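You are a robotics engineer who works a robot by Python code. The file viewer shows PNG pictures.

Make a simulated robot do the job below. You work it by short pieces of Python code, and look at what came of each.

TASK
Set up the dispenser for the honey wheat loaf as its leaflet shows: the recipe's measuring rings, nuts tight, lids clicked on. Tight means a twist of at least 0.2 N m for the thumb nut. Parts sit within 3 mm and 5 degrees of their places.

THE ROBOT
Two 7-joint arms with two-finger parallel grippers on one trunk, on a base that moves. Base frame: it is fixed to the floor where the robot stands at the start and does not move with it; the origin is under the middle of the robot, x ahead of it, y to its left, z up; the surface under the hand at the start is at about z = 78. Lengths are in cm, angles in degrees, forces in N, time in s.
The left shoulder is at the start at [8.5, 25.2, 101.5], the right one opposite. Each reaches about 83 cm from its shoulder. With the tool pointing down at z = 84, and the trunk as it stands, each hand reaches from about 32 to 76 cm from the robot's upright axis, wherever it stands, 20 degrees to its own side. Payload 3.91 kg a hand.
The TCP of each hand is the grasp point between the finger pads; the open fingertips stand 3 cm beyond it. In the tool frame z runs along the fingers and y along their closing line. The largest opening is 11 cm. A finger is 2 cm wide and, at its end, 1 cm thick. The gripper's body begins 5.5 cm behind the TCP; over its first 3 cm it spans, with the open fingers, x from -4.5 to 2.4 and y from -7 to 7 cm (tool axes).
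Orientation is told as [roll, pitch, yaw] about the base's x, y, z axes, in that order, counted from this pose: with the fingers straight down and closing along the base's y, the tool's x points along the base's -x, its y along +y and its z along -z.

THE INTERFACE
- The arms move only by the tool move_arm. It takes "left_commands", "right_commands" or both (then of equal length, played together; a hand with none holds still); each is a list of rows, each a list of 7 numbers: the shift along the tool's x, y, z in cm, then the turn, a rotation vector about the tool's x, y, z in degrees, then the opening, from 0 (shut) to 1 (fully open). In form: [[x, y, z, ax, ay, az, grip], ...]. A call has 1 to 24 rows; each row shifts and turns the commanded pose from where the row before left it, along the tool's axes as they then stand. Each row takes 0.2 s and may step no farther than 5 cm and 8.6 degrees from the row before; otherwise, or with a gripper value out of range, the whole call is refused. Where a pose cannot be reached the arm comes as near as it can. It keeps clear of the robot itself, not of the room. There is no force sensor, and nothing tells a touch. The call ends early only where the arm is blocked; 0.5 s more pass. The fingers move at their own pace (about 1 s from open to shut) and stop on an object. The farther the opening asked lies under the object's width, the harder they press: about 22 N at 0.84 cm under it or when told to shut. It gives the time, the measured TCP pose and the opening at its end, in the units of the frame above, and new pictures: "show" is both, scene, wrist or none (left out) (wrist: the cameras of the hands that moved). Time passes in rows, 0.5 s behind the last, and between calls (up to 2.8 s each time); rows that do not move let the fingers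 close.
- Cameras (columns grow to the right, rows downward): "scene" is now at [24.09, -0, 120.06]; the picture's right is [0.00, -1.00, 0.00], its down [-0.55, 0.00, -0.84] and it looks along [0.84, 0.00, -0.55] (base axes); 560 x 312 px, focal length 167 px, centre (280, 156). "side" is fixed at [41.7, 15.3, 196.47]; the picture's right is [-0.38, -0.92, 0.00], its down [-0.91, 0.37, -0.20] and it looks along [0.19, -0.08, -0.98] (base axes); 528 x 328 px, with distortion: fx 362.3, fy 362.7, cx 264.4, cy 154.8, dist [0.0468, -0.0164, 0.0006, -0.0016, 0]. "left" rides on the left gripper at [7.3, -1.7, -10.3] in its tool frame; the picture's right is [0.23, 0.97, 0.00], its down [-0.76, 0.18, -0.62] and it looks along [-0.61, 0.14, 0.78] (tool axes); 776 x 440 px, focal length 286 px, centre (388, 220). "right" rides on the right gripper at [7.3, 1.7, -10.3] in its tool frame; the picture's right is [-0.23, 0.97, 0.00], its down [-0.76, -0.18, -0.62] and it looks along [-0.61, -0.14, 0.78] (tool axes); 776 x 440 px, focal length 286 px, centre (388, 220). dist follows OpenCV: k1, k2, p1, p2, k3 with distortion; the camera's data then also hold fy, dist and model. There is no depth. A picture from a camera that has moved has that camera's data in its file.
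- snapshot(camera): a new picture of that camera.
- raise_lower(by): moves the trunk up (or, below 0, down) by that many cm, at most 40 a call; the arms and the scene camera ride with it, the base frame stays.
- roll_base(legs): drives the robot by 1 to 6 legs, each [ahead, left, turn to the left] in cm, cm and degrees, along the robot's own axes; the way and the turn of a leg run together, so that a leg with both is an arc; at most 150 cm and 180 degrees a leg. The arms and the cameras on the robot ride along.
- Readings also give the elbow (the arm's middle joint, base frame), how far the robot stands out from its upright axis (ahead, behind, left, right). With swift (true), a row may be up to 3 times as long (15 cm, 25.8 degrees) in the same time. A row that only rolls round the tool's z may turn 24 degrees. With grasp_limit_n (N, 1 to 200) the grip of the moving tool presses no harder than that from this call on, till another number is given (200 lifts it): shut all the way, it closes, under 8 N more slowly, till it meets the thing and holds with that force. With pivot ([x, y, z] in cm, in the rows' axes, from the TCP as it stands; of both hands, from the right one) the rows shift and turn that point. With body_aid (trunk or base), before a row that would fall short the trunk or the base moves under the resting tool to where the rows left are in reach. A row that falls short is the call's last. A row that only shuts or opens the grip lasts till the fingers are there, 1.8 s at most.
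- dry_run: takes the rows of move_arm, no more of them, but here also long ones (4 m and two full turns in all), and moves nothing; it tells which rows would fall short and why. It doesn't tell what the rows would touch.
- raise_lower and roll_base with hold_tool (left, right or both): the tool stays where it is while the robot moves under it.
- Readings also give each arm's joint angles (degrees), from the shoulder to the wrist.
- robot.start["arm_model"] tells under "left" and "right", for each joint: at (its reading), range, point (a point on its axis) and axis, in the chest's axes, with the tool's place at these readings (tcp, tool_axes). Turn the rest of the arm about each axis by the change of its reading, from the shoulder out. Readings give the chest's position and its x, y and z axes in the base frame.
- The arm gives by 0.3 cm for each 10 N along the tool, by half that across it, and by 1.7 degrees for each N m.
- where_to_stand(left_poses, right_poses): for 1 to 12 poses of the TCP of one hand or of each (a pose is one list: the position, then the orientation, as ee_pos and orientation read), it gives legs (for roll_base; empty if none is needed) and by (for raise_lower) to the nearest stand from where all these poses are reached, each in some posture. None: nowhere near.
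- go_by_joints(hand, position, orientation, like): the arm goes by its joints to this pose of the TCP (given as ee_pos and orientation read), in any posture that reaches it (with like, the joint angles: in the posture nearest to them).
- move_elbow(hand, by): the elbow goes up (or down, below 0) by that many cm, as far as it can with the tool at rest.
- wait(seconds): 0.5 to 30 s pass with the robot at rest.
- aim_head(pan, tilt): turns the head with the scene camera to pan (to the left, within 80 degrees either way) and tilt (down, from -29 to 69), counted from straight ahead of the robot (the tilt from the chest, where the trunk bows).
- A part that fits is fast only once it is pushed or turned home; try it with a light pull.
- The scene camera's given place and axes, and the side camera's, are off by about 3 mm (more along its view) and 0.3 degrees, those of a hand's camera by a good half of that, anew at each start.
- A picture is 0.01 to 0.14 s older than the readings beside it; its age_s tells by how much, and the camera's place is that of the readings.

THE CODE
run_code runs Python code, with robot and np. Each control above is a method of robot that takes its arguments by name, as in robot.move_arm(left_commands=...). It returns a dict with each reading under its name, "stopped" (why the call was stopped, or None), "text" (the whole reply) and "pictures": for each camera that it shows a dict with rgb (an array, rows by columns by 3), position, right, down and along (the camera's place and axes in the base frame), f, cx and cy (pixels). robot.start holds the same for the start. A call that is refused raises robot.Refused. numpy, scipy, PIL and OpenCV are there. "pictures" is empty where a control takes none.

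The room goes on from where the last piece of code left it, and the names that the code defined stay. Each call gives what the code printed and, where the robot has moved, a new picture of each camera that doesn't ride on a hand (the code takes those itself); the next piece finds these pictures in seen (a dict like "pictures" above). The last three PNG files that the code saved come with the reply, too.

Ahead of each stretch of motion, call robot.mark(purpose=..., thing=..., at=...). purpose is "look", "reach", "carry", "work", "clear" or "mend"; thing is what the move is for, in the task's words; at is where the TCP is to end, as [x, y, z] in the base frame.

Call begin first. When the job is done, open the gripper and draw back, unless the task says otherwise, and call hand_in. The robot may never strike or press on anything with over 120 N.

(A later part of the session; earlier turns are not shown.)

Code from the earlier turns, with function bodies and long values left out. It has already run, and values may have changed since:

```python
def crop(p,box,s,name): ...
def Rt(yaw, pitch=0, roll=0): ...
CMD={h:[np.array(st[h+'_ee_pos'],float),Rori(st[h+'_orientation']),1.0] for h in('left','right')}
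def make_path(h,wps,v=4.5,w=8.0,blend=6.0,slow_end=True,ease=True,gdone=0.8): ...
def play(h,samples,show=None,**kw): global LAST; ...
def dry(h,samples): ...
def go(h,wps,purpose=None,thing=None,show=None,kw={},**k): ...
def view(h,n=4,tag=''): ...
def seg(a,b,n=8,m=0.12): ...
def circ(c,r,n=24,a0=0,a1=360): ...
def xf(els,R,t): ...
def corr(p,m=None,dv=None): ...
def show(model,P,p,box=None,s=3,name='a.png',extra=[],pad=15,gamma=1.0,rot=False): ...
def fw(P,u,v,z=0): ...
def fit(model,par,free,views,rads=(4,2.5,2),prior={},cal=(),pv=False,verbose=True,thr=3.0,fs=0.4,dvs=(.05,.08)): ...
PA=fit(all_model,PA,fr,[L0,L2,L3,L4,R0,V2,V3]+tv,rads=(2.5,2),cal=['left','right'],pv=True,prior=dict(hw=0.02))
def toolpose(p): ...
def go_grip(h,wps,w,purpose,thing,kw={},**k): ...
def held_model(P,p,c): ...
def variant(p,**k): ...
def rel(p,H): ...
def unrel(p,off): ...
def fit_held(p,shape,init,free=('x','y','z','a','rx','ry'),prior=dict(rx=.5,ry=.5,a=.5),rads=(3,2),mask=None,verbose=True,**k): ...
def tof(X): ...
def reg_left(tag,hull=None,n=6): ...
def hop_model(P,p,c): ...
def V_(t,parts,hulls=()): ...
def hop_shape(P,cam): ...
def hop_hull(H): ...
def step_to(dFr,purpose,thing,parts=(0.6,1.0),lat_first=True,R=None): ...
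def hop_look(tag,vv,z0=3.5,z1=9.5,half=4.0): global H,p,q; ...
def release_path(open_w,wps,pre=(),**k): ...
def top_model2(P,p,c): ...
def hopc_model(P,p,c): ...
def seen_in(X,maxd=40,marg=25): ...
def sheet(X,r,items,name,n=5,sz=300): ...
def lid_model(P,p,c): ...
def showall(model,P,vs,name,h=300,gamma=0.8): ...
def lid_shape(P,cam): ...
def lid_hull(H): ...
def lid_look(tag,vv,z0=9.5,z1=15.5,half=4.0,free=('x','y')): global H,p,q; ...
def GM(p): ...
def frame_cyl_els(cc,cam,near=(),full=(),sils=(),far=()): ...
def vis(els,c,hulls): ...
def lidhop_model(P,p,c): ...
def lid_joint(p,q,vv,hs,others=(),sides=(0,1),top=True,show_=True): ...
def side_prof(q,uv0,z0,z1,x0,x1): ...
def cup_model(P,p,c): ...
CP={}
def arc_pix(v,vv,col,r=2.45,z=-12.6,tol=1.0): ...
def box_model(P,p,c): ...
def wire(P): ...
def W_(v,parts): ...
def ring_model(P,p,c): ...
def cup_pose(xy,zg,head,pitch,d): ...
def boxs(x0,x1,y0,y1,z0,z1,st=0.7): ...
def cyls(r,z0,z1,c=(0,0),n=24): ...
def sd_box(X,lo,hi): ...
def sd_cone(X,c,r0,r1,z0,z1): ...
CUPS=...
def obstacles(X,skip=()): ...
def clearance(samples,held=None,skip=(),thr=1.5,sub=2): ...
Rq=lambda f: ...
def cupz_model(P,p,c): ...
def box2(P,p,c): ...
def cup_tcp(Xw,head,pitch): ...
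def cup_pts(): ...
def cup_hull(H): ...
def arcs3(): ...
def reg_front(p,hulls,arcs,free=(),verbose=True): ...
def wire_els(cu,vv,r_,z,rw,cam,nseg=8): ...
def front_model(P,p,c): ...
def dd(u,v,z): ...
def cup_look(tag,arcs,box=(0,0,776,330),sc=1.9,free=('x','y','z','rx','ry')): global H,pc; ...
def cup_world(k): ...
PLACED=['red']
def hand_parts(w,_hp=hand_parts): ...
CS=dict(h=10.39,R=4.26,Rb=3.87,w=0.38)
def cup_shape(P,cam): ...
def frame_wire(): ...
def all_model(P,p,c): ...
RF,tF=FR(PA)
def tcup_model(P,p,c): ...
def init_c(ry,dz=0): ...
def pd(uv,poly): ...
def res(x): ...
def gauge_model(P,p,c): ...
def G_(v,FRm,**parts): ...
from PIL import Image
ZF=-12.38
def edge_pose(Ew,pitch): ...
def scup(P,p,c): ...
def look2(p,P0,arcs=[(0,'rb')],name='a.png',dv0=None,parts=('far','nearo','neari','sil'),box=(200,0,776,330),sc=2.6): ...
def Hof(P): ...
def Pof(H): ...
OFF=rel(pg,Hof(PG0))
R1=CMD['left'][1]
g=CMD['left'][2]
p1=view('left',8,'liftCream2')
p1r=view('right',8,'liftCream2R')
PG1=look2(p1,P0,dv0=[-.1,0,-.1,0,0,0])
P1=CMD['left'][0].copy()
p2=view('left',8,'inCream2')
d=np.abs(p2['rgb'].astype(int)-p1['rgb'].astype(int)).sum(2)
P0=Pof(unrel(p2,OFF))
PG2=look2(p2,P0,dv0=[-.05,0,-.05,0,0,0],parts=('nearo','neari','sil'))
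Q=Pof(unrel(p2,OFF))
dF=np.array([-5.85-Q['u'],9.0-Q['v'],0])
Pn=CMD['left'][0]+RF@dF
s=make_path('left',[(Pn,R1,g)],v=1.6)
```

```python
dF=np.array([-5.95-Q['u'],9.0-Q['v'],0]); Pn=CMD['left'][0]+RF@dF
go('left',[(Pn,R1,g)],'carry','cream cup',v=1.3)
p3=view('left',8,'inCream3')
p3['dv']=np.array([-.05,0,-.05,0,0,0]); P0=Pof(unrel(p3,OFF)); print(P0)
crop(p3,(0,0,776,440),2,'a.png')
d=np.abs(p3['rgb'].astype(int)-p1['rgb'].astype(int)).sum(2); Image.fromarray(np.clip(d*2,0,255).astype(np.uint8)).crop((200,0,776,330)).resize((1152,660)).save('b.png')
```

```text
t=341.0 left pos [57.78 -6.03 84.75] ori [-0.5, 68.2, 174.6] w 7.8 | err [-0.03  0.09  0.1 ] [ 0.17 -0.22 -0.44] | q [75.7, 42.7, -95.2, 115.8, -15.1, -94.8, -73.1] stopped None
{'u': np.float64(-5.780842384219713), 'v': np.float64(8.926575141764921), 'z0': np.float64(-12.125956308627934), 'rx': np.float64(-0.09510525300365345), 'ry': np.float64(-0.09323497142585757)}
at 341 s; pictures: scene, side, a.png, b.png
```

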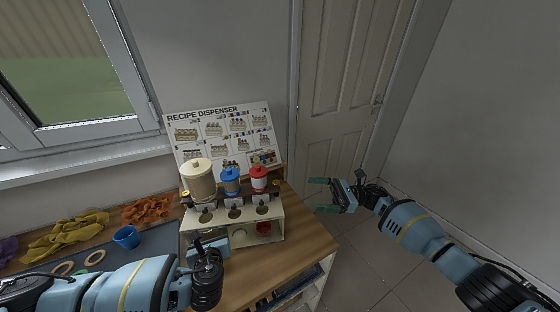

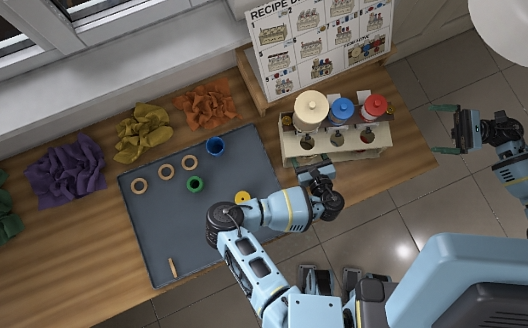

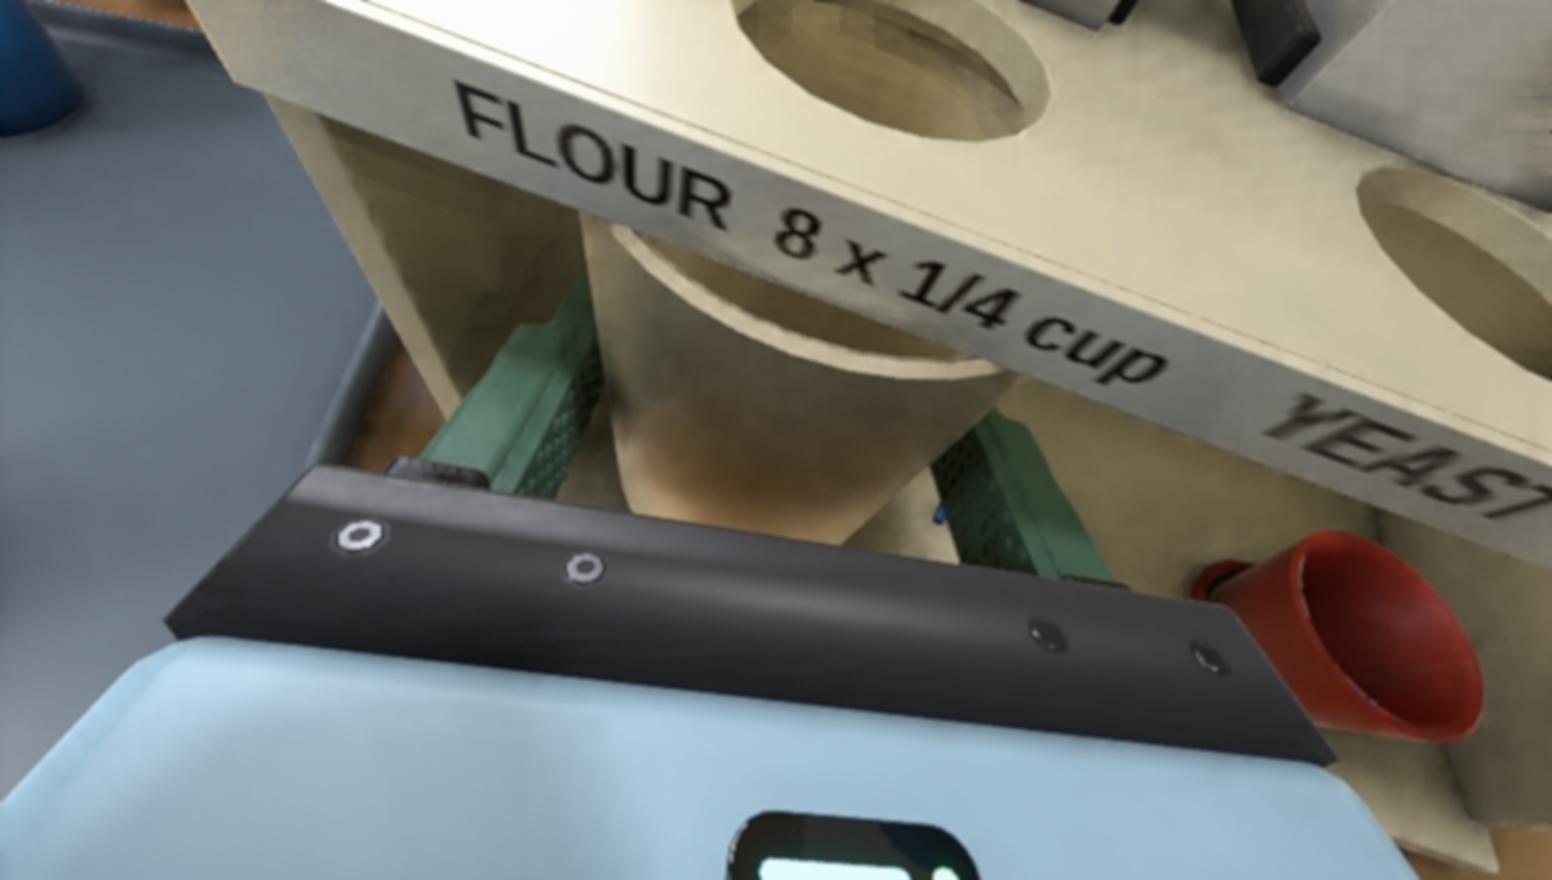

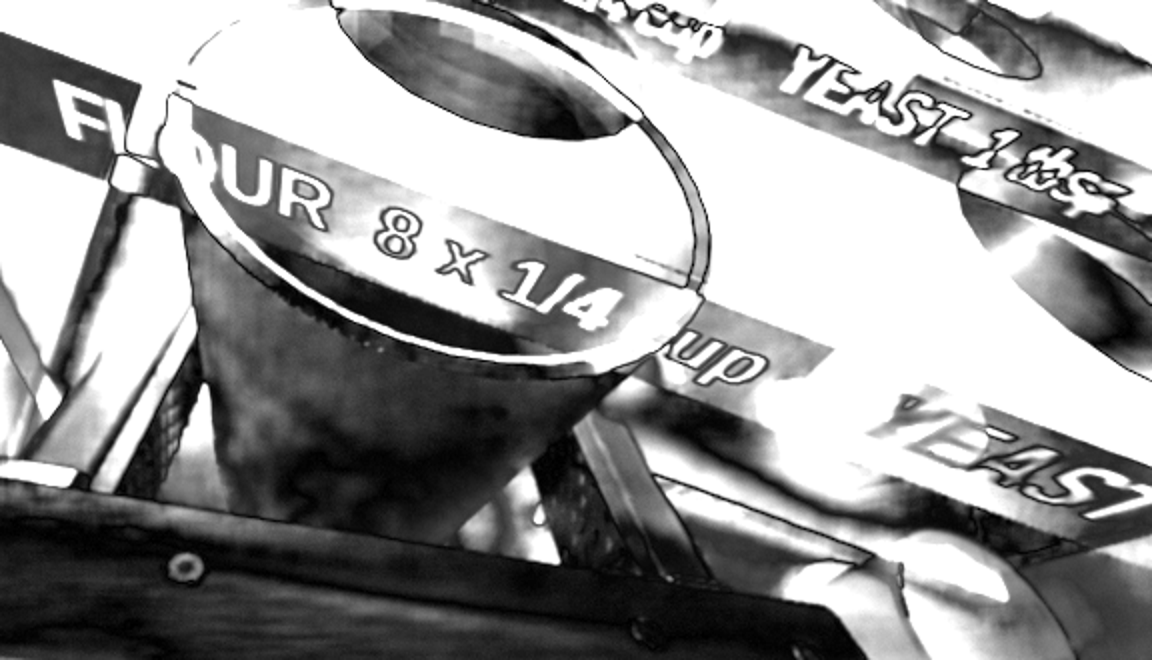

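```python
def deck_model(P,p,c):
    e=[seg([-9.32,-3,P['zs']],[-9.32,15.8,P['zs']],60,0.01),seg([-9.32,-3,0],[-9.32,14,0],60,0.01),seg([-9.32,16,-0.1],[-9.32,16,-1.3],8,0.1),seg([P['uw'],16,-11],[P['uw'],16,-2],20,0.02)]
    for vv in p.get('holes',(9,0)): e+=[circ([P['hu'],vv,0],P['hr'],36,80,280)]
    return xf(e,RF,tF)
PD=dict(zs=-1.4,uw=-9.1,hu=-5.71,hr=2.18)
q=variant(p3); q['dv']=np.array([-.05,0,-.05,0,0,0]); q['mask']=GM(p3)
PD1=fit(deck_model,PD,['hu','hr'],[q],rads=(5,3,2,1.5),pv=True,dvs=(.15,.2),prior=dict(hu=.05,hr=.05)); p3['dv']=q['dv'].copy()
Q=Pof(unrel(p3,OFF)); print(Q,toolpose(p3)[0]-p3['cmd'][0])
v=W_(p3,('nearo','neari','sil'))
show(deck_model,PD1,q,(80,0,776,300),2.2,'a.png',extra=[e[0] for e in scup({**Q,**CS},v,corr(v))])
```

```text
hu=-5.71(0.01) hr=2.19(0.01)
  res [('inCream3', 163, 0.14)]
  dv [[-0.04, 0.05, -0.2, -0.11, -0.08, -0.01]]
{'u': np.float64(-5.928228421552533), 'v': np.float64(8.918369657931104), 'z0': np.float64(-12.039119379933865), 'rx': np.float64(-0.06440959088024699), 'ry': np.float64(0.03650709985788606)} [-0.18  0.06  0.14]
at 341 s; pictures: a.png
```

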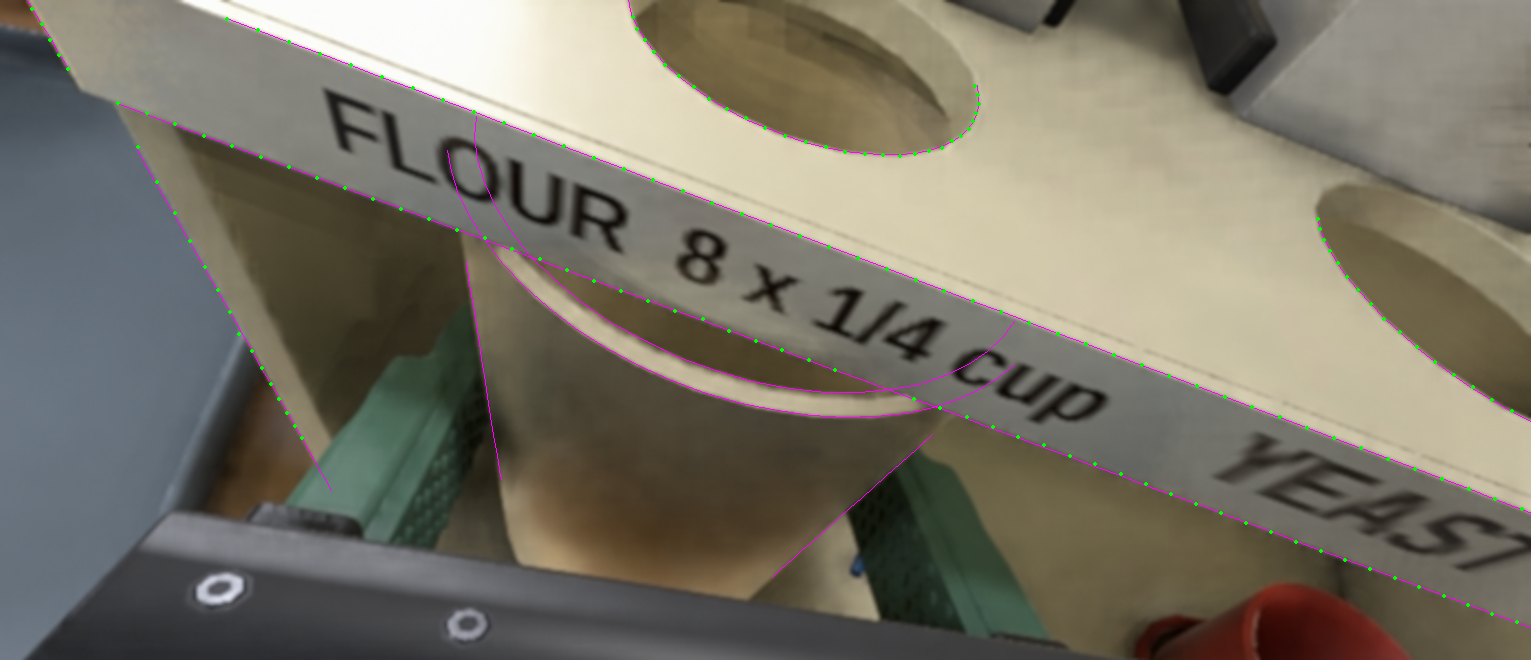

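```python
step_to([0.2,0.08,-0.42],'carry','cream cup',parts=(0.35,0.8,1.0))
p4=view('left',8,'downCream')
q=variant(p4); q['dv']=np.array([-.05,0,-.1,0,0,0]); q['mask']=GM(p4)
fit(deck_model,PD1,[],[q],rads=(5,3,2,1.5),pv=True,dvs=(.15,.2)); p4['dv']=q['dv'].copy()
Q=Pof(unrel(p4,OFF)); print(Q,toolpose(p4)[0]-p4['cmd'][0])
v=W_(p4,('nearo','neari','sil'))
show(deck_model,PD1,q,(80,0,776,300),2.2,'a.png',extra=[e[0] for e in scup({**Q,**CS},v,corr(v))])
```

```text
t=341.7 left pos [58.03 -6.16 84.41] ori [-0.4, 68.4, 174.6] w 7.8 | err [ 0.01 -0.06  0.18] [ 0.11 -0.41 -0.53] | q [75.5, 42.6, -95.2, 114.9, -15.5, -94.2, -72.8] stopped None

  res [('downCream', 150, 0.16)]
  dv [[0.01, 0.0, -0.24, -0.14, -0.11, -0.11]]
{'u': np.float64(-5.688106436378187), 'v': np.float64(9.028020693368395), 'z0': np.float64(-12.3254496284016), 'rx': np.float64(-0.0502688746296157), 'ry': np.float64(-0.144261097491811)} [-0.15  0.08  0.27]
at 342 s; pictures: scene, side, a.png
```

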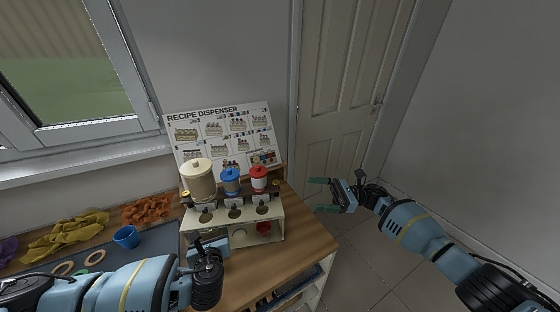

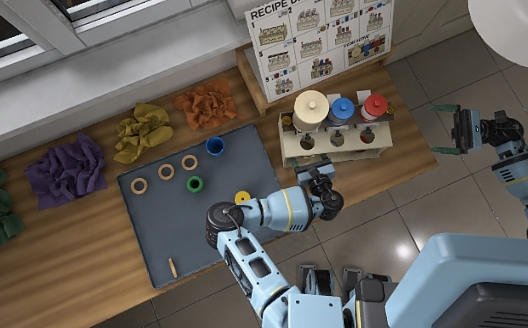

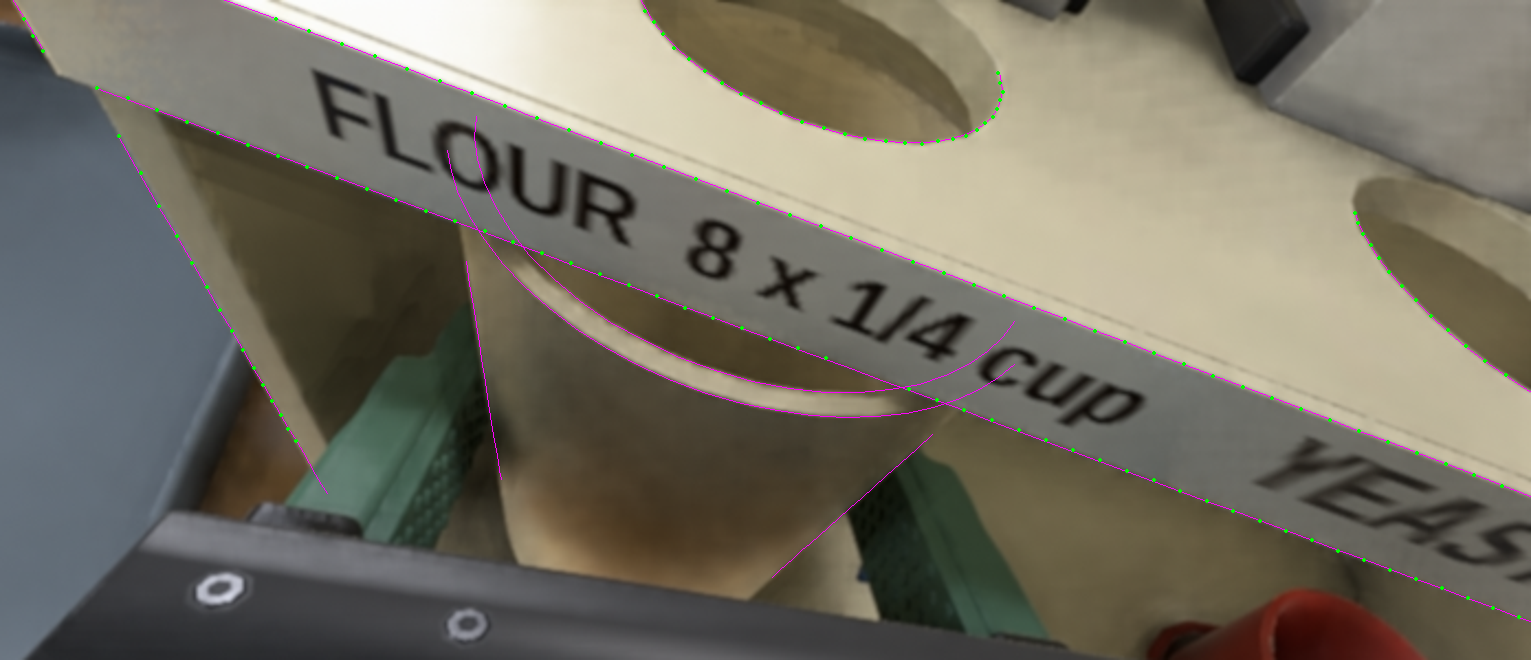

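```python
CUPS['cream'].update(c=tuple(fw(PA,-5.69,9.03)[:2]),z0=PA['f_z']+ZF,h=10.52,R=4.24,Rb=3.83)
if 'cream' not in PLACED: PLACED.append('cream')
P1=CMD['left'][0].copy(); hd=np.array([np.cos(np.radians(-4.5)),np.sin(np.radians(-4.5)),0])
bx=np.array([71.15,19.6]); Pb,Rb_=cup_pose(bx,83.2,0,68,1.8); print(Pb)
pre=Pb-Rb_[:,2]*5.5
sv=CMD['left']; g1=8.6/11; CMD['left']=[P1,R1,g1]
wps=[(P1-hd*3.0+[0,0,0.1],R1,g1),(P1-hd*7.8+[0,0,1.5],R1,g1),([50.5,7,87.3],Rt(0,66,180),8/11),([56,18.5,87.6],Rt(0,68,180),7.5/11),(pre,Rb_,7.0/11)]
s=make_path('left',wps,v=[1.6,3,4.5,4.5,3.5],blend=[1,2.5,5,5]); CMD['left']=sv
s=[(P1,R1,g1)]+s
dry('left',s); clearance(s,thr=2.5)
for x in s: print(x[0],round(x[2]*11,1))
```

```text
[69.48 19.6  83.87]
14 rows; every row is in reach
[((0.21, 0), ('finger', 'creamcup')), ((0.46, 0), ('finger', 'wall')), ((1.55, 0), ('rail', 'creamcup')), ((1.83, 0), ('rail', 'deck')), ((2.09, 13), ('finger', 'bluecup')), ((2.15, 12), ('rail', 'yellow'))]
[58.02 -6.1  84.23] 8.6
[57.18 -6.03 84.26] 8.6
[55.65 -5.91 84.32] 8.6
[53.38 -5.74 84.82] 8.6
[50.83 -4.89 85.65] 8.6
[50.34 -0.75 86.33] 8.4
[50.48  3.54 86.86] 8.2
[51.24  7.76 87.24] 8.0
[52.79 11.78 87.42] 7.8
[54.77 15.61 87.49] 7.6
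[57.62 18.24 87.22] 7.4
[60.79 19.13 86.65] 7.2
[63.24 19.45 86.16] 7.1
[64.38 19.6  85.93] 7.0
at 342 s; pictures: scene, side
```

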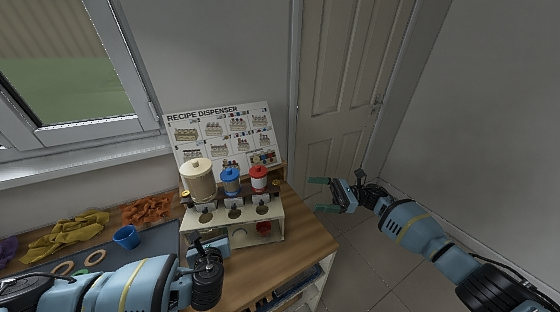

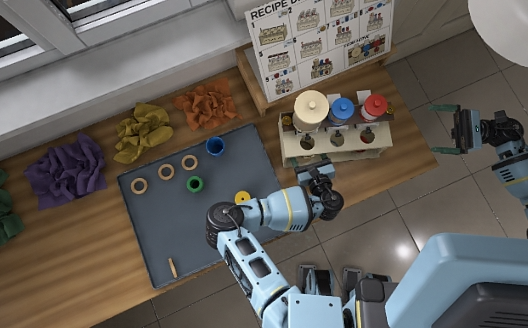

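```python
sv=CMD['left']; CMD['left']=[P1,R1,g1]
s=make_path('left',[(P1-hd*3.0+[0,0,0.15],R1,g1),(P1-hd*7.4+[0,0.3,1.5],R1,g1)],v=[1.6,3],blend=1); CMD['left']=sv
s=[(P1,R1,g1)]+s
robot.mark(purpose='clear',thing='cream cup',at=s[-1][0].round(1).tolist()); play('left',s)
p5=view('left',8,'afterCream')
PG5=look2(p5,dict(u=-5.7,v=9.0,z0=-12.36,rx=0,ry=0),dv0=[-.05,0,-.15,0,0,0],parts=('nearo','bot','sil'),box=(150,0,776,330),sc=2.4)
```

```text
t=343.5 left pos [50.63 -5.13 85.66] ori [-0.7, 68.0, 174.4] w 8.62 | err [-0.01  0.09 -0.07] [ 0.26 -0.02 -0.45] | q [72.6, 41.2, -98.6, 126.1, -19.6, -107.3, -73.3] stopped None
u=-5.64(0.02) v=9.08(0.01) z0=-12.28(0.04) rx=0.14(0.12) ry=-0.25(0.20)
  res [('afterCream', 67, 0.13)]
dv [-0.18 -0.05 -0.28  0.08  0.04  0.05] zerr -0.07 implied TCP-cmd [-0.09  0.1   0.04]
at 344 s; pictures: scene, side, a.png
```

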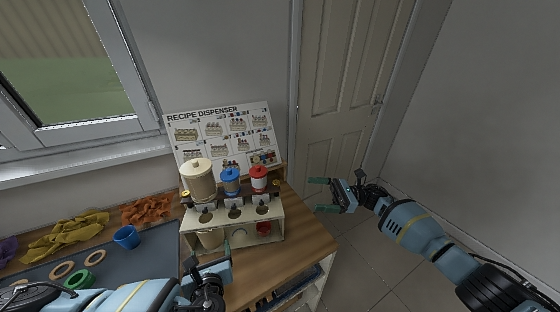

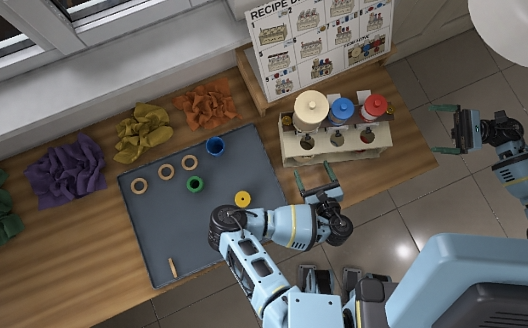

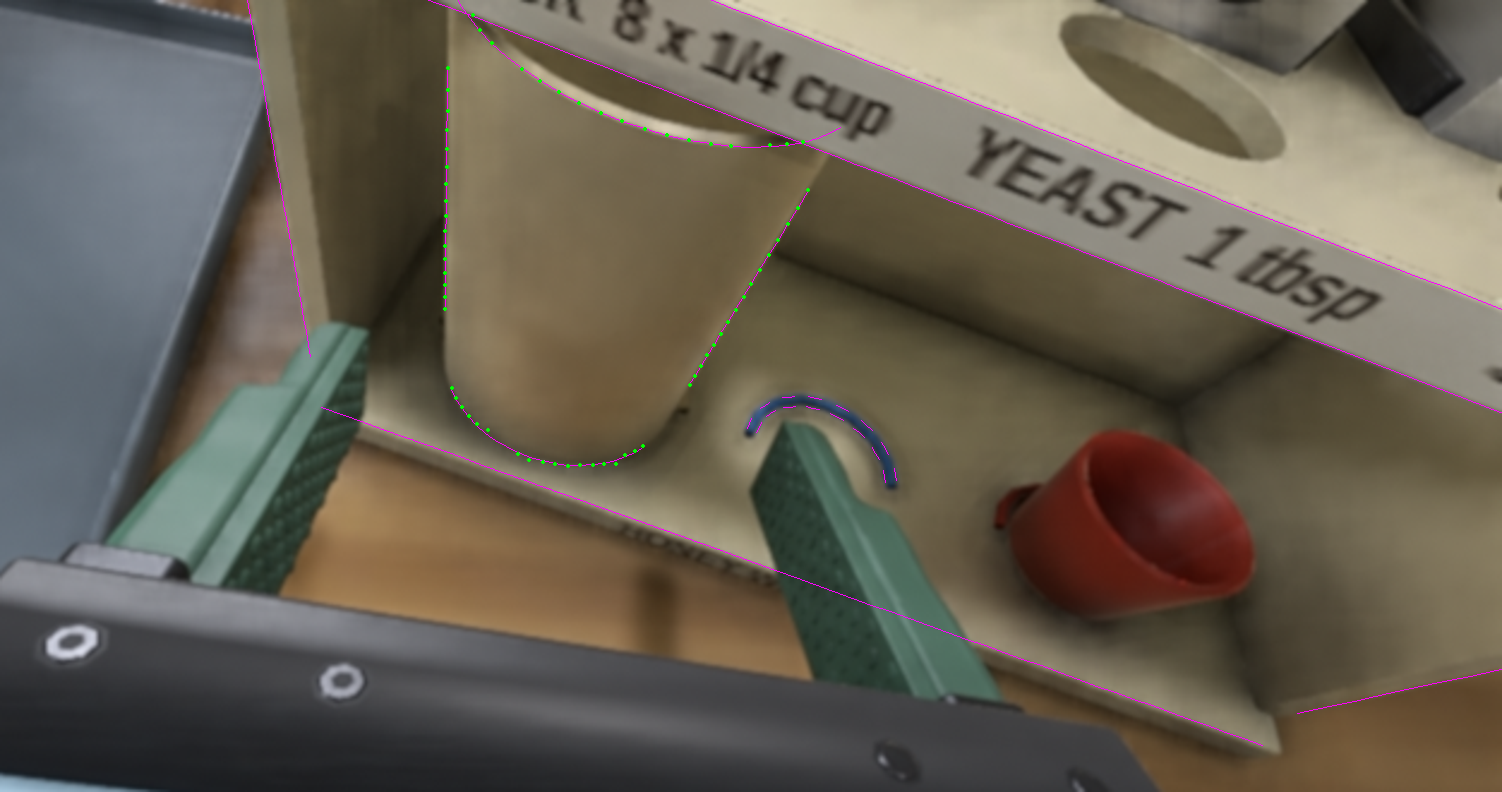

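```python
CUPS['cream']['c']=tuple(fw(PA,-5.66,9.06)[:2])
wps=[([50.4,7,87.3],Rt(0,66,180),8/11),([56,18.5,87.7],Rt(0,68,180),7.5/11),(pre,Rb_,7.0/11)]
s=make_path('left',wps,v=[4.5,4.5,3.5],blend=[5,5])
clearance(s,thr=2.5)
robot.mark(purpose='reach',thing='blue cup',at=s[-1][0].round(1).tolist()); play('left',s)
pb=view('left',8,'preBlueC')
print(CP['blue'])
v=W_(pb,('top','in','bot','sil')); v['mask']=GM(pb)
PB=fit(cup_model,CP['blue'],['x','y'],[v],rads=(8,4,2))
PB2=fit(cup_model,PB,['x','y','R','Rb','zt','w'],[v],rads=(3,2,1.5),prior=dict(R=.05))
show(cup_model,PB2,v,(200,0,640,330),2.8,'a.png')
```

```text
[((1.99, 1), ('finger', 'creamcup')), ((2.09, 9), ('finger', 'bluecup')), ((2.16, 8), ('rail', 'yellow'))]
t=346.0 left pos [64.63 19.43 85.94] ori [0.2, 67.8, 179.8] w 7.03 | err [ 0.25 -0.17  0.01] [-0.07  0.2  -0.39] | q [73.0, 82.2, -95.7, 118.8, -21.2, -64.1, -60.0] stopped None
{'x': np.float64(71.1464308024234), 'y': np.float64(19.503289961682647), 'zt': np.float64(85.31816971850438), 'R': np.float64(2.915314674333612), 'Rb': np.float64(2.2454158198912317), 'w': 0.25}
x=71.02(0.01) y=19.50(0.01)
  res [('preBlueC', 80, 0.29)]
x=71.08(0.05) y=19.49(0.01) R=2.96(0.02) Rb=2.31(0.03) zt=85.24(0.04) w=0.33(0.03)
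  res [('preBlueC', 79, 0.16)]
at 346 s; pictures: scene, side, a.png
```

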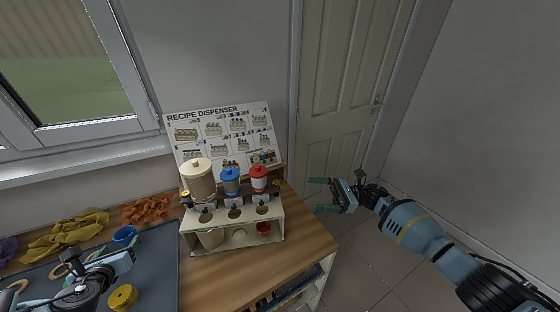

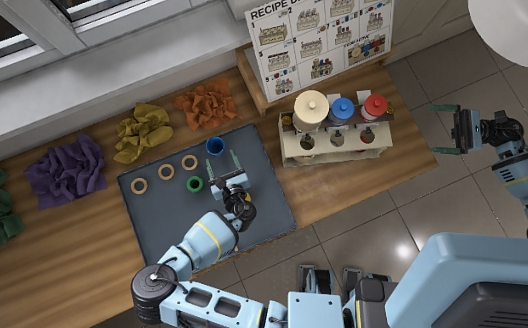

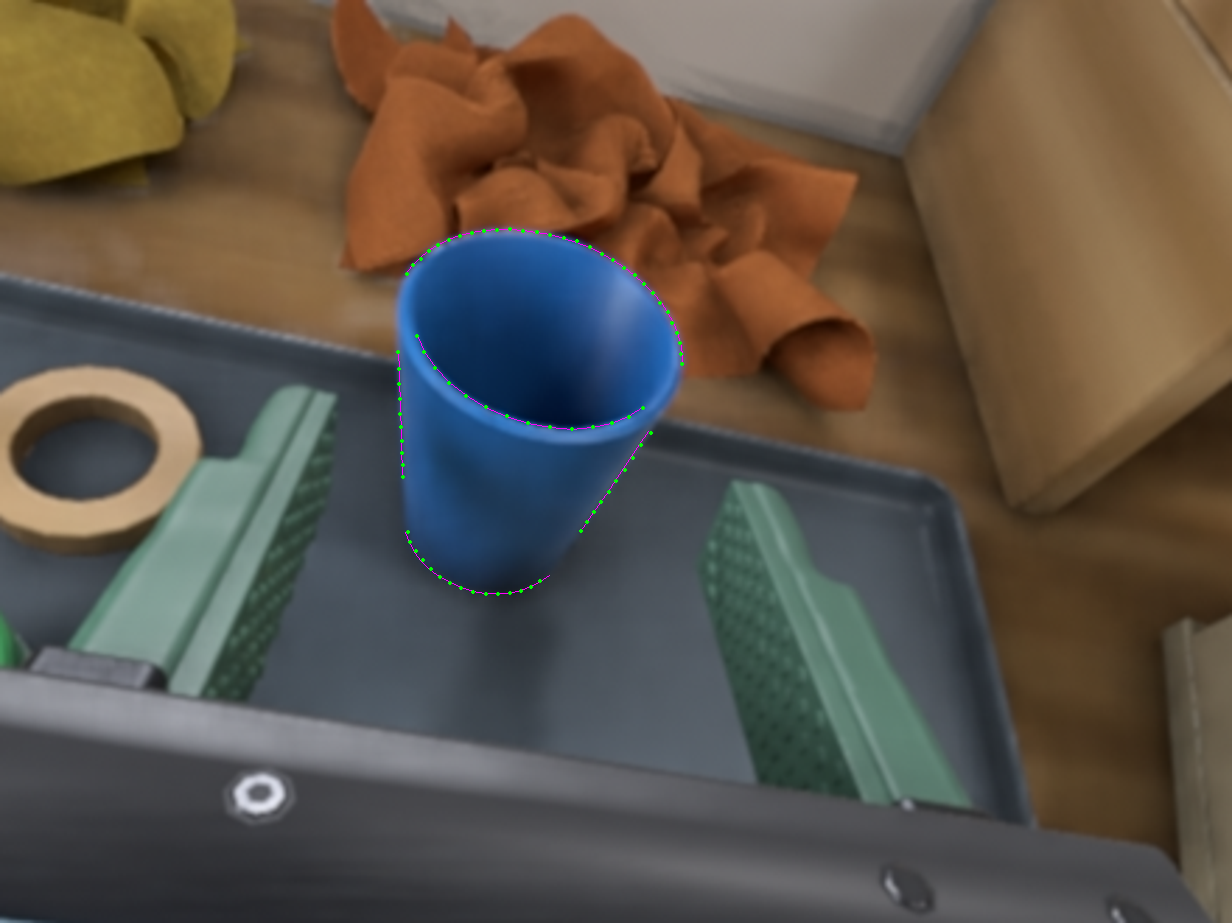

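```python
CS.update(h=6.84,R=2.95,Rb=2.30,w=0.33)
CUPS['blue'].update(c=(71.06,19.49),h=6.84,R=2.95,Rb=2.3)
Pb,Rb_=cup_pose((70.88,19.66),83.0,0,68,1.8)
s=make_path('left',[(Pb,Rb_,6.6/11)],v=2.2); clearance(s,thr=2.5)
go_grip('left',[(Pb,Rb_,6.6/11)],4.5,'reach','blue cup',v=2.2)
pg=view('left',8,'gripBlueC')
H0=dict(x=71.06,y=19.49,z=78.42,rx=0,ry=0,a=0)
H,g_=fit_held(pg,cup_shape,H0,free=('x','y','z','rx','ry'),prior=dict(rx=2,ry=2),rads=(6,3,2,1.5),mask=GM(pg))
OFF=rel(pg,H); print(OFF)
show(held_model,H,g_,(200,0,640,330),2.8,'a.png')
```

```text
[((0.31, 3), ('finger', 'bluecup')), ((1.92, 3), ('body', 'yellow')), ((2.41, 3), ('wrist', 'yellow')), ((2.45, 0), ('rail', 'yellow'))]
t=347.7 left pos [69.49 19.61 83.52] ori [0.0, 67.8, 179.6] w 5.4 | err [ 0.28 -0.05 -0.15] [ 0.   0.2 -0.4] | q [76.3, 76.5, -97.7, 106.7, -20.5, -57.9, -58.0] stopped None
x=71.14(0.03) y=19.49(0.02) z=78.51(0.02) rx=-0.15(0.20) ry=-0.22(0.17)
  res [('gripBlueC', 65, 0.19)]
(array([-4.14,  0.02,  3.5 ]), array([[ 0.38, -0.  ,  0.93],
       [-0.01, -1.  , -0.  ],
       [ 0.93, -0.  , -0.38]]))
at 348 s; pictures: scene, side, a.png
```

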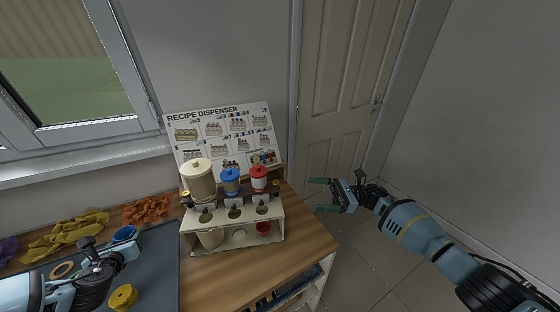

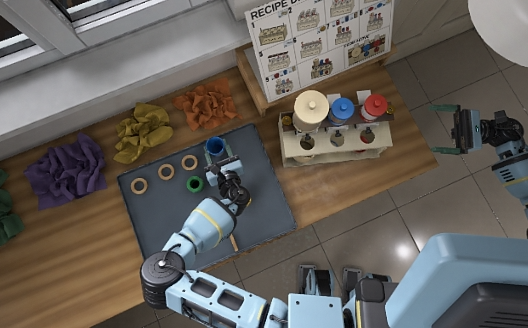

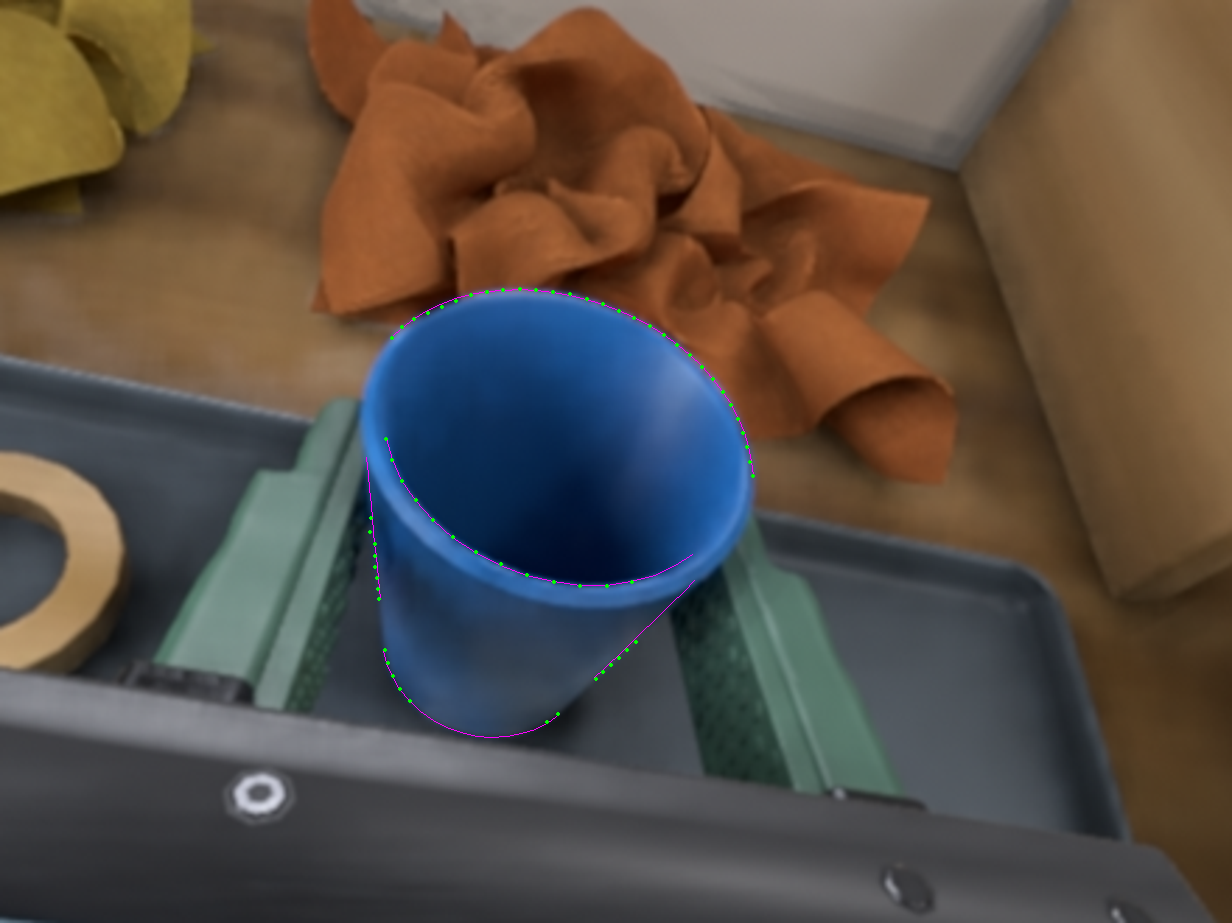

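```python
HB=-10.5; g=CMD['left'][2]
def ct(X,head): return cup_tcp(X,head,68)
cor=np.array([0.12,-0.1,-0.08])   # tracking offset seen at the frame
wps=[(CMD['left'][0]+[-0.8,-0.3,2.6],None,None),ct([60,12.5,81.8],0),ct([50.2,4,81.3],-3),ct([48.7,-5.5,80.7],-7),ct(fw(PA,-14.6,0,-11.3)+cor,HB),ct(fw(PA,-7.2,0,-11.5)+cor,HB)]
s=make_path('left',wps,v=[2.5,4.5,4.5,4,3,2],blend=[2,5,4,4,2.5]); dry('left',s)
clearance(s,held=dict(w=5.4,pts=cup_pts()),skip=('bluecup',),thr=2.3,sub=4)
for x in s: print(x[0],tof(x[0]+x[1]@OFF[0]))
e=ct(fw(PA,-5.71,0,-12.35),HB); clearance([(e[0],e[1],6.3/11)],skip=('bluecup',),thr=2.3)
```

```text
16 rows; every row is in reach
[((0.79, 15), ('cup', 'base')), ((1.27, 15), ('finger', 'creamcup')), ((1.36, 0), ('cup', 'tray')), ((1.71, 7), ('cup', 'rim')), ((1.81, 0), ('cup', 'table')), ((2.16, 15), ('cup', 'creamcup'))]
[68.81 19.51 84.98] [ -2.31  36.72 -11.75]
[66.39 17.99 86.41] [ -4.21  34.58 -10.32]
[62.68 15.48 86.66] [ -7.08  31.14 -10.07]
[59.02 12.88 86.82] [-9.87 27.63 -9.91]
[55.5  10.09 86.8 ] [-12.48  23.95  -9.93]
[52.09  7.18 86.63] [-14.94  20.17 -10.1 ]
[49.15  3.83 86.43] [-16.83  16.11 -10.3 ]
[47.87  0.07 86.19] [-16.99  12.09 -10.54]
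[47.3  -3.88 85.94] [-16.44   8.1  -10.79]
[47.04 -7.17 85.71] [-15.77   4.81 -11.02]
[ 47.01 -10.15  85.49] [-14.97   1.89 -11.23]
[ 48.2  -12.31  85.33] [-13.22   0.13 -11.4 ]
[ 50.05 -13.04  85.26] [-11.25  -0.06 -11.47]
[ 51.96 -13.59  85.21] [ -9.25  -0.06 -11.52]
[ 53.4  -14.01  85.17] [ -7.76  -0.06 -11.56]
[ 54.07 -14.2   85.15] [ -7.06  -0.06 -11.58]
[((0.51, 0), ('finger', 'creamcup')), ((1.55, 0), ('finger', 'redcup')), ((2.3, 0), ('rail', 'deck'))]
at 348 s; pictures: scene, side
```

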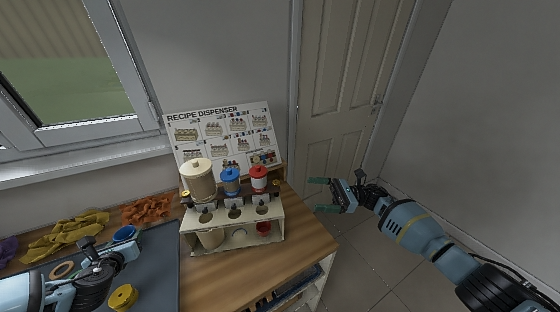

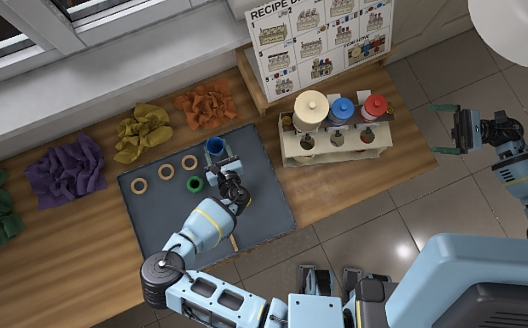

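```python
wps=[(CMD['left'][0]+[-0.6,-0.2,2.8],None,None),ct([60,12.5,81.9],0),ct([50.2,4,81.5],-3),ct([48.7,-5.5,81.0],-7),ct(fw(PA,-14.8,0,-10.9)+cor,HB),ct(fw(PA,-6.6,0,-11.5)+cor,HB)]
s=make_path('left',wps,v=[2.2,4.5,4.5,4,3,2],blend=[2,5,4,4,2.5])
clearance(s,held=dict(w=5.4,pts=cup_pts()),skip=('bluecup',),thr=2.0,sub=4)
robot.mark(purpose='carry',thing='blue cup',at=s[-1][0].round(1).tolist()); play('left',s)
p6=view('left',8,'inBlue')
def deck_model(P,p,c):
    a,b=p.get('span',(-3,15.8))
    e=[seg([-9.32,a,P['zs']],[-9.32,b,P['zs']],60,0.01),seg([-9.32,a,0],[-9.32,b,0],60,0.01)]
    if b>15: e+=[seg([-9.32,16,-0.1],[-9.32,16,-1.3],8,0.1),seg([P['uw'],16,-11],[P['uw'],16,-2],20,0.02)]
    for vv in p.get('holes',(9,0)): e+=[circ([P['hu'],vv,0],P['hr'],36,80,280)]
    return xf(e,RF,tF)
def look3(p,name='a.png',box=(0,0,776,330),sc=2):
    q=variant(p,span=(-13,12),holes=(0,-9)); q['dv']=np.array([-.05,0,-.15,0,0,0]); q['mask']=GM(p)
    fit(deck_model,PD1,[],[q],rads=(6,3,2,1.5),pv=True,dvs=(.15,.2)); p['dv']=q['dv'].copy()
    Q=Pof(unrel(p,OFF)); print('rigid',{k:round(float(x),2) for k,x in Q.items()},toolpose(p)[0]-p['cmd'][0])
    v=W_(p,('far','neari','bot','sil')); v['mask']=GM(p)
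    Q2=fit(scup,{**Q,**CS},['u','v','z0','rx','ry'],[v],rads=(3,2,1.5),prior=dict(rx=2,ry=2))
    show(deck_model,PD1,q,box,sc,name,extra=[e[0] for e in scup(Q2,v,corr(v))]); return Q,Q2
Q,Q2=look3(p6)
```

```text
[((0.79, 16), ('cup', 'base')), ((1.21, 0), ('cup', 'tray')), ((1.26, 16), ('finger', 'creamcup')), ((1.66, 0), ('cup', 'table')), ((1.91, 7), ('cup', 'rim'))]
t=351.5 left pos [ 54.54 -14.39  85.08] ori [-0.3, 68.1, 168.8] w 5.4 | err [-0.11 -0.02 -0.07] [ 0.09 -0.12 -0.42] | q [75.9, 30.9, -94.7, 111.2, -15.3, -96.4, -77.4] stopped None

  res [('inBlue', 141, 0.17)]
  dv [[0.0, 0.03, -0.27, -0.27, -0.15, -0.1]]
rigid {'u': -6.8, 'v': -0.09, 'z0': -11.63, 'rx': 0.07, 'ry': -0.17} [-0.32  0.06 -0.05]
u=-6.83(0.03) v=-0.12(0.02) z0=-11.69(0.02) rx=-0.07(0.19) ry=0.32(0.17)
  res [('inBlue', 54, 0.23)]
at 351 s; pictures: scene, side, a.png
```

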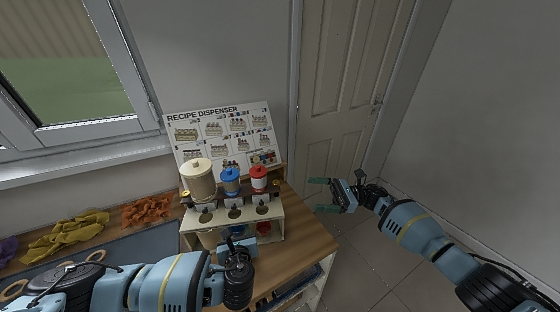

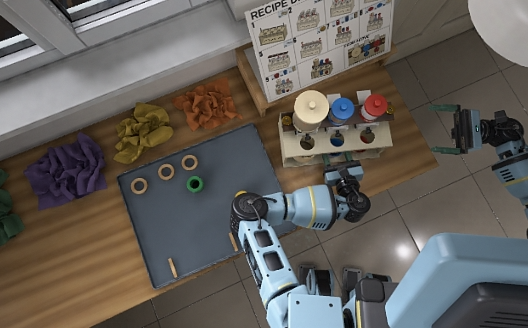

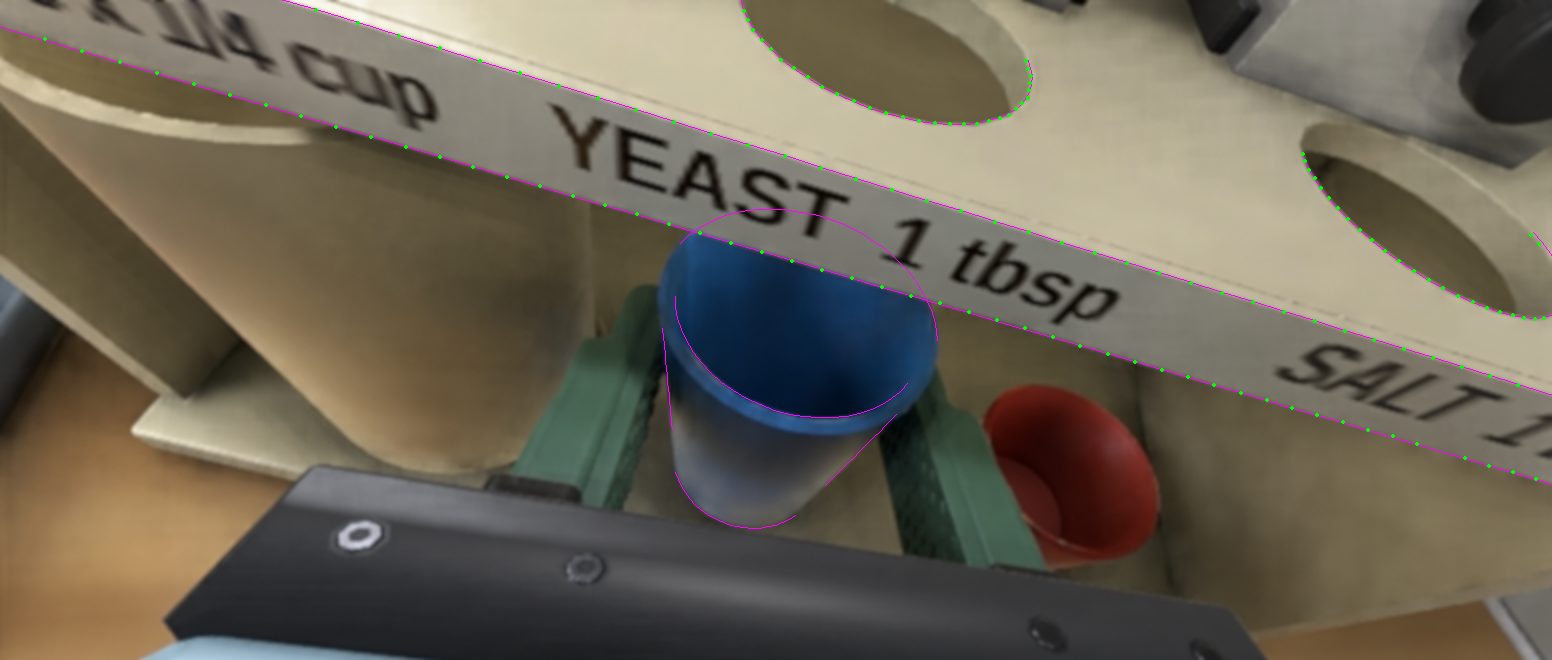

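```python
P1=CMD['left'][0].copy(); R1=CMD['left'][1]
s=[(P1+RF@np.array(d),R1,g) for d in ([0.4,0.09,-0.35],[0.85,0.1,-0.58],[1.04,0.1,-0.68],[1.04,0.1,-0.8])]
robot.mark(purpose='carry',thing='blue cup',at=s[-1][0].round(1).tolist()); play('left',s)
p7=view('left',8,'downBlue'); Q,Q2=look3(p7)
```

```text
t=352.4 left pos [ 55.56 -14.57  84.34] ori [-0.3, 68.1, 168.7] w 5.4 | err [-0.12 -0.01 -0.01] [ 0.09 -0.12 -0.52] | q [75.8, 30.7, -94.5, 108.6, -15.2, -94.1, -76.9] stopped None

  res [('downBlue', 114, 0.18)]
  dv [[-0.02, -0.12, -0.12, -0.18, -0.22, 0.03]]
rigid {'u': -5.72, 'v': 0.02, 'z0': -12.36, 'rx': 0.09, 'ry': -0.2} [-0.29  0.06  0.03]
u=-5.72(0.02) v=-0.04(0.02) z0=-12.46(0.03) rx=-0.16(0.20) ry=0.31(0.17)
  res [('downBlue', 55, 0.27)]
at 352 s; pictures: scene, side, a.png
```

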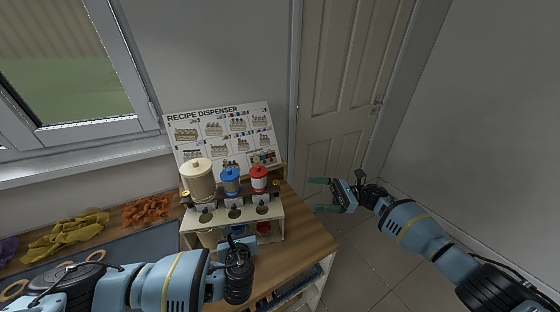

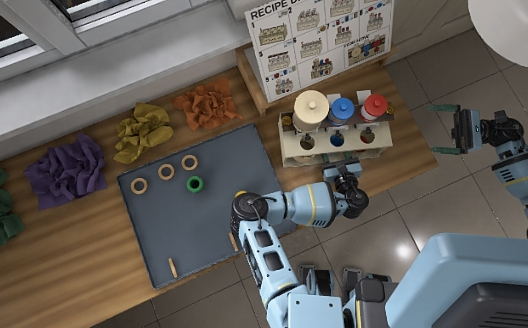

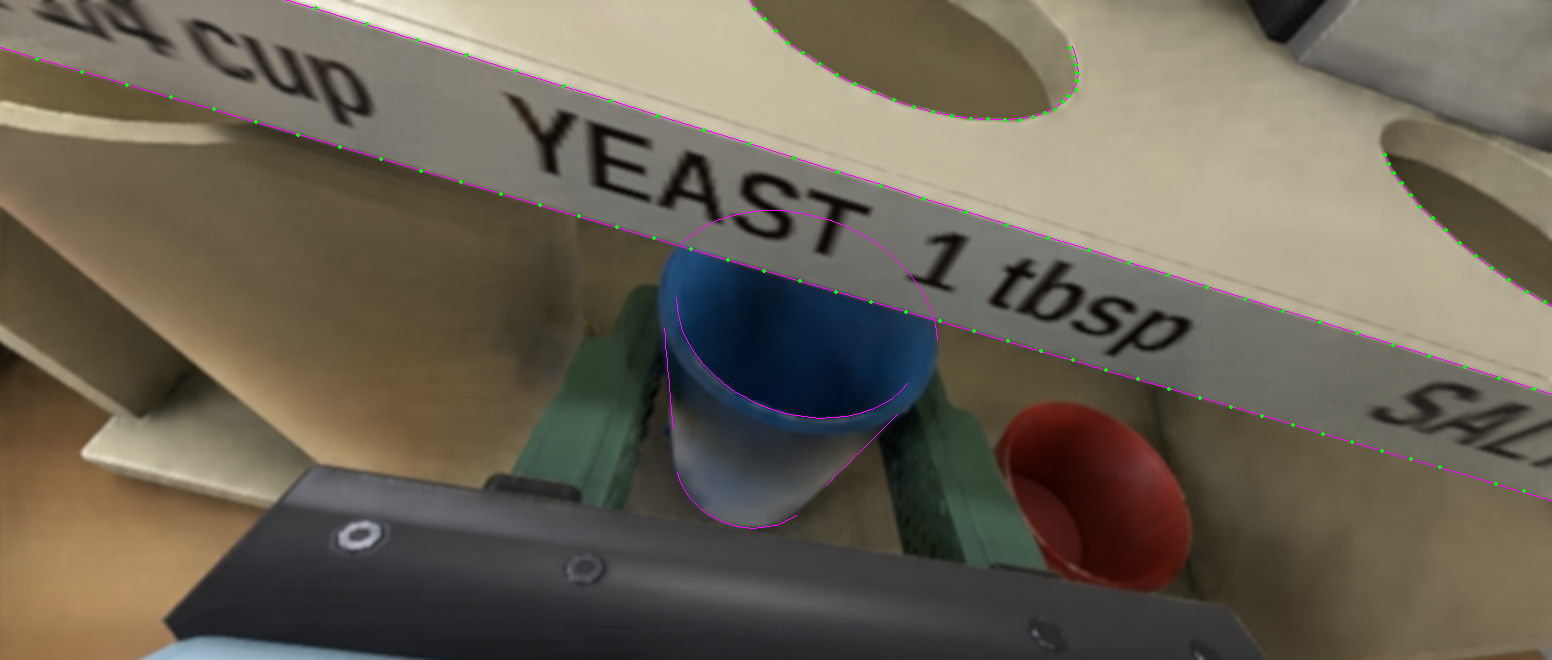

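```python
CUPS['blue'].update(c=tuple(fw(PA,-5.72,0)[:2]),z0=PA['f_z']+ZF)
if 'blue' not in PLACED: PLACED.append('blue')
P1=CMD['left'][0].copy(); hd=np.array([np.cos(np.radians(HB)),np.sin(np.radians(HB)),0]); g1=6.3/11
sv=CMD['left']; CMD['left']=[P1,R1,g1]
s=make_path('left',[(P1-hd*3.2+[0,0,0.1],R1,g1),(P1-hd*6.8+[0,0,0.9],R1,g1),(P1-hd*10+[0,0,4.5],Rt(HB,66,180),1.0)],v=[1.6,3,3],blend=[1,1.5]); CMD['left']=sv
s=[(P1,R1,g1)]+s
dry('left',s); clearance(s,thr=2.0,sub=4)
for x in s: print(x[0],round(x[2]*11,1))
```

```text
8 rows; every row is in reach
[((0.3, 1), ('finger', 'bluecup')), ((0.39, 0), ('finger', 'creamcup')), ((1.5, 0), ('finger', 'redcup'))]
[ 55.68 -14.56  84.35] 6.3
[ 54.86 -14.41  84.38] 6.3
[ 53.37 -14.13  84.42] 6.3
[ 51.33 -13.75  84.72] 6.3
[ 48.84 -13.29  85.62] 6.6
[ 47.38 -13.02  87.09] 8.7
[ 46.33 -12.83  88.29] 10.3
[ 45.84 -12.74  88.85] 11.0
at 352 s; pictures: scene, side
```

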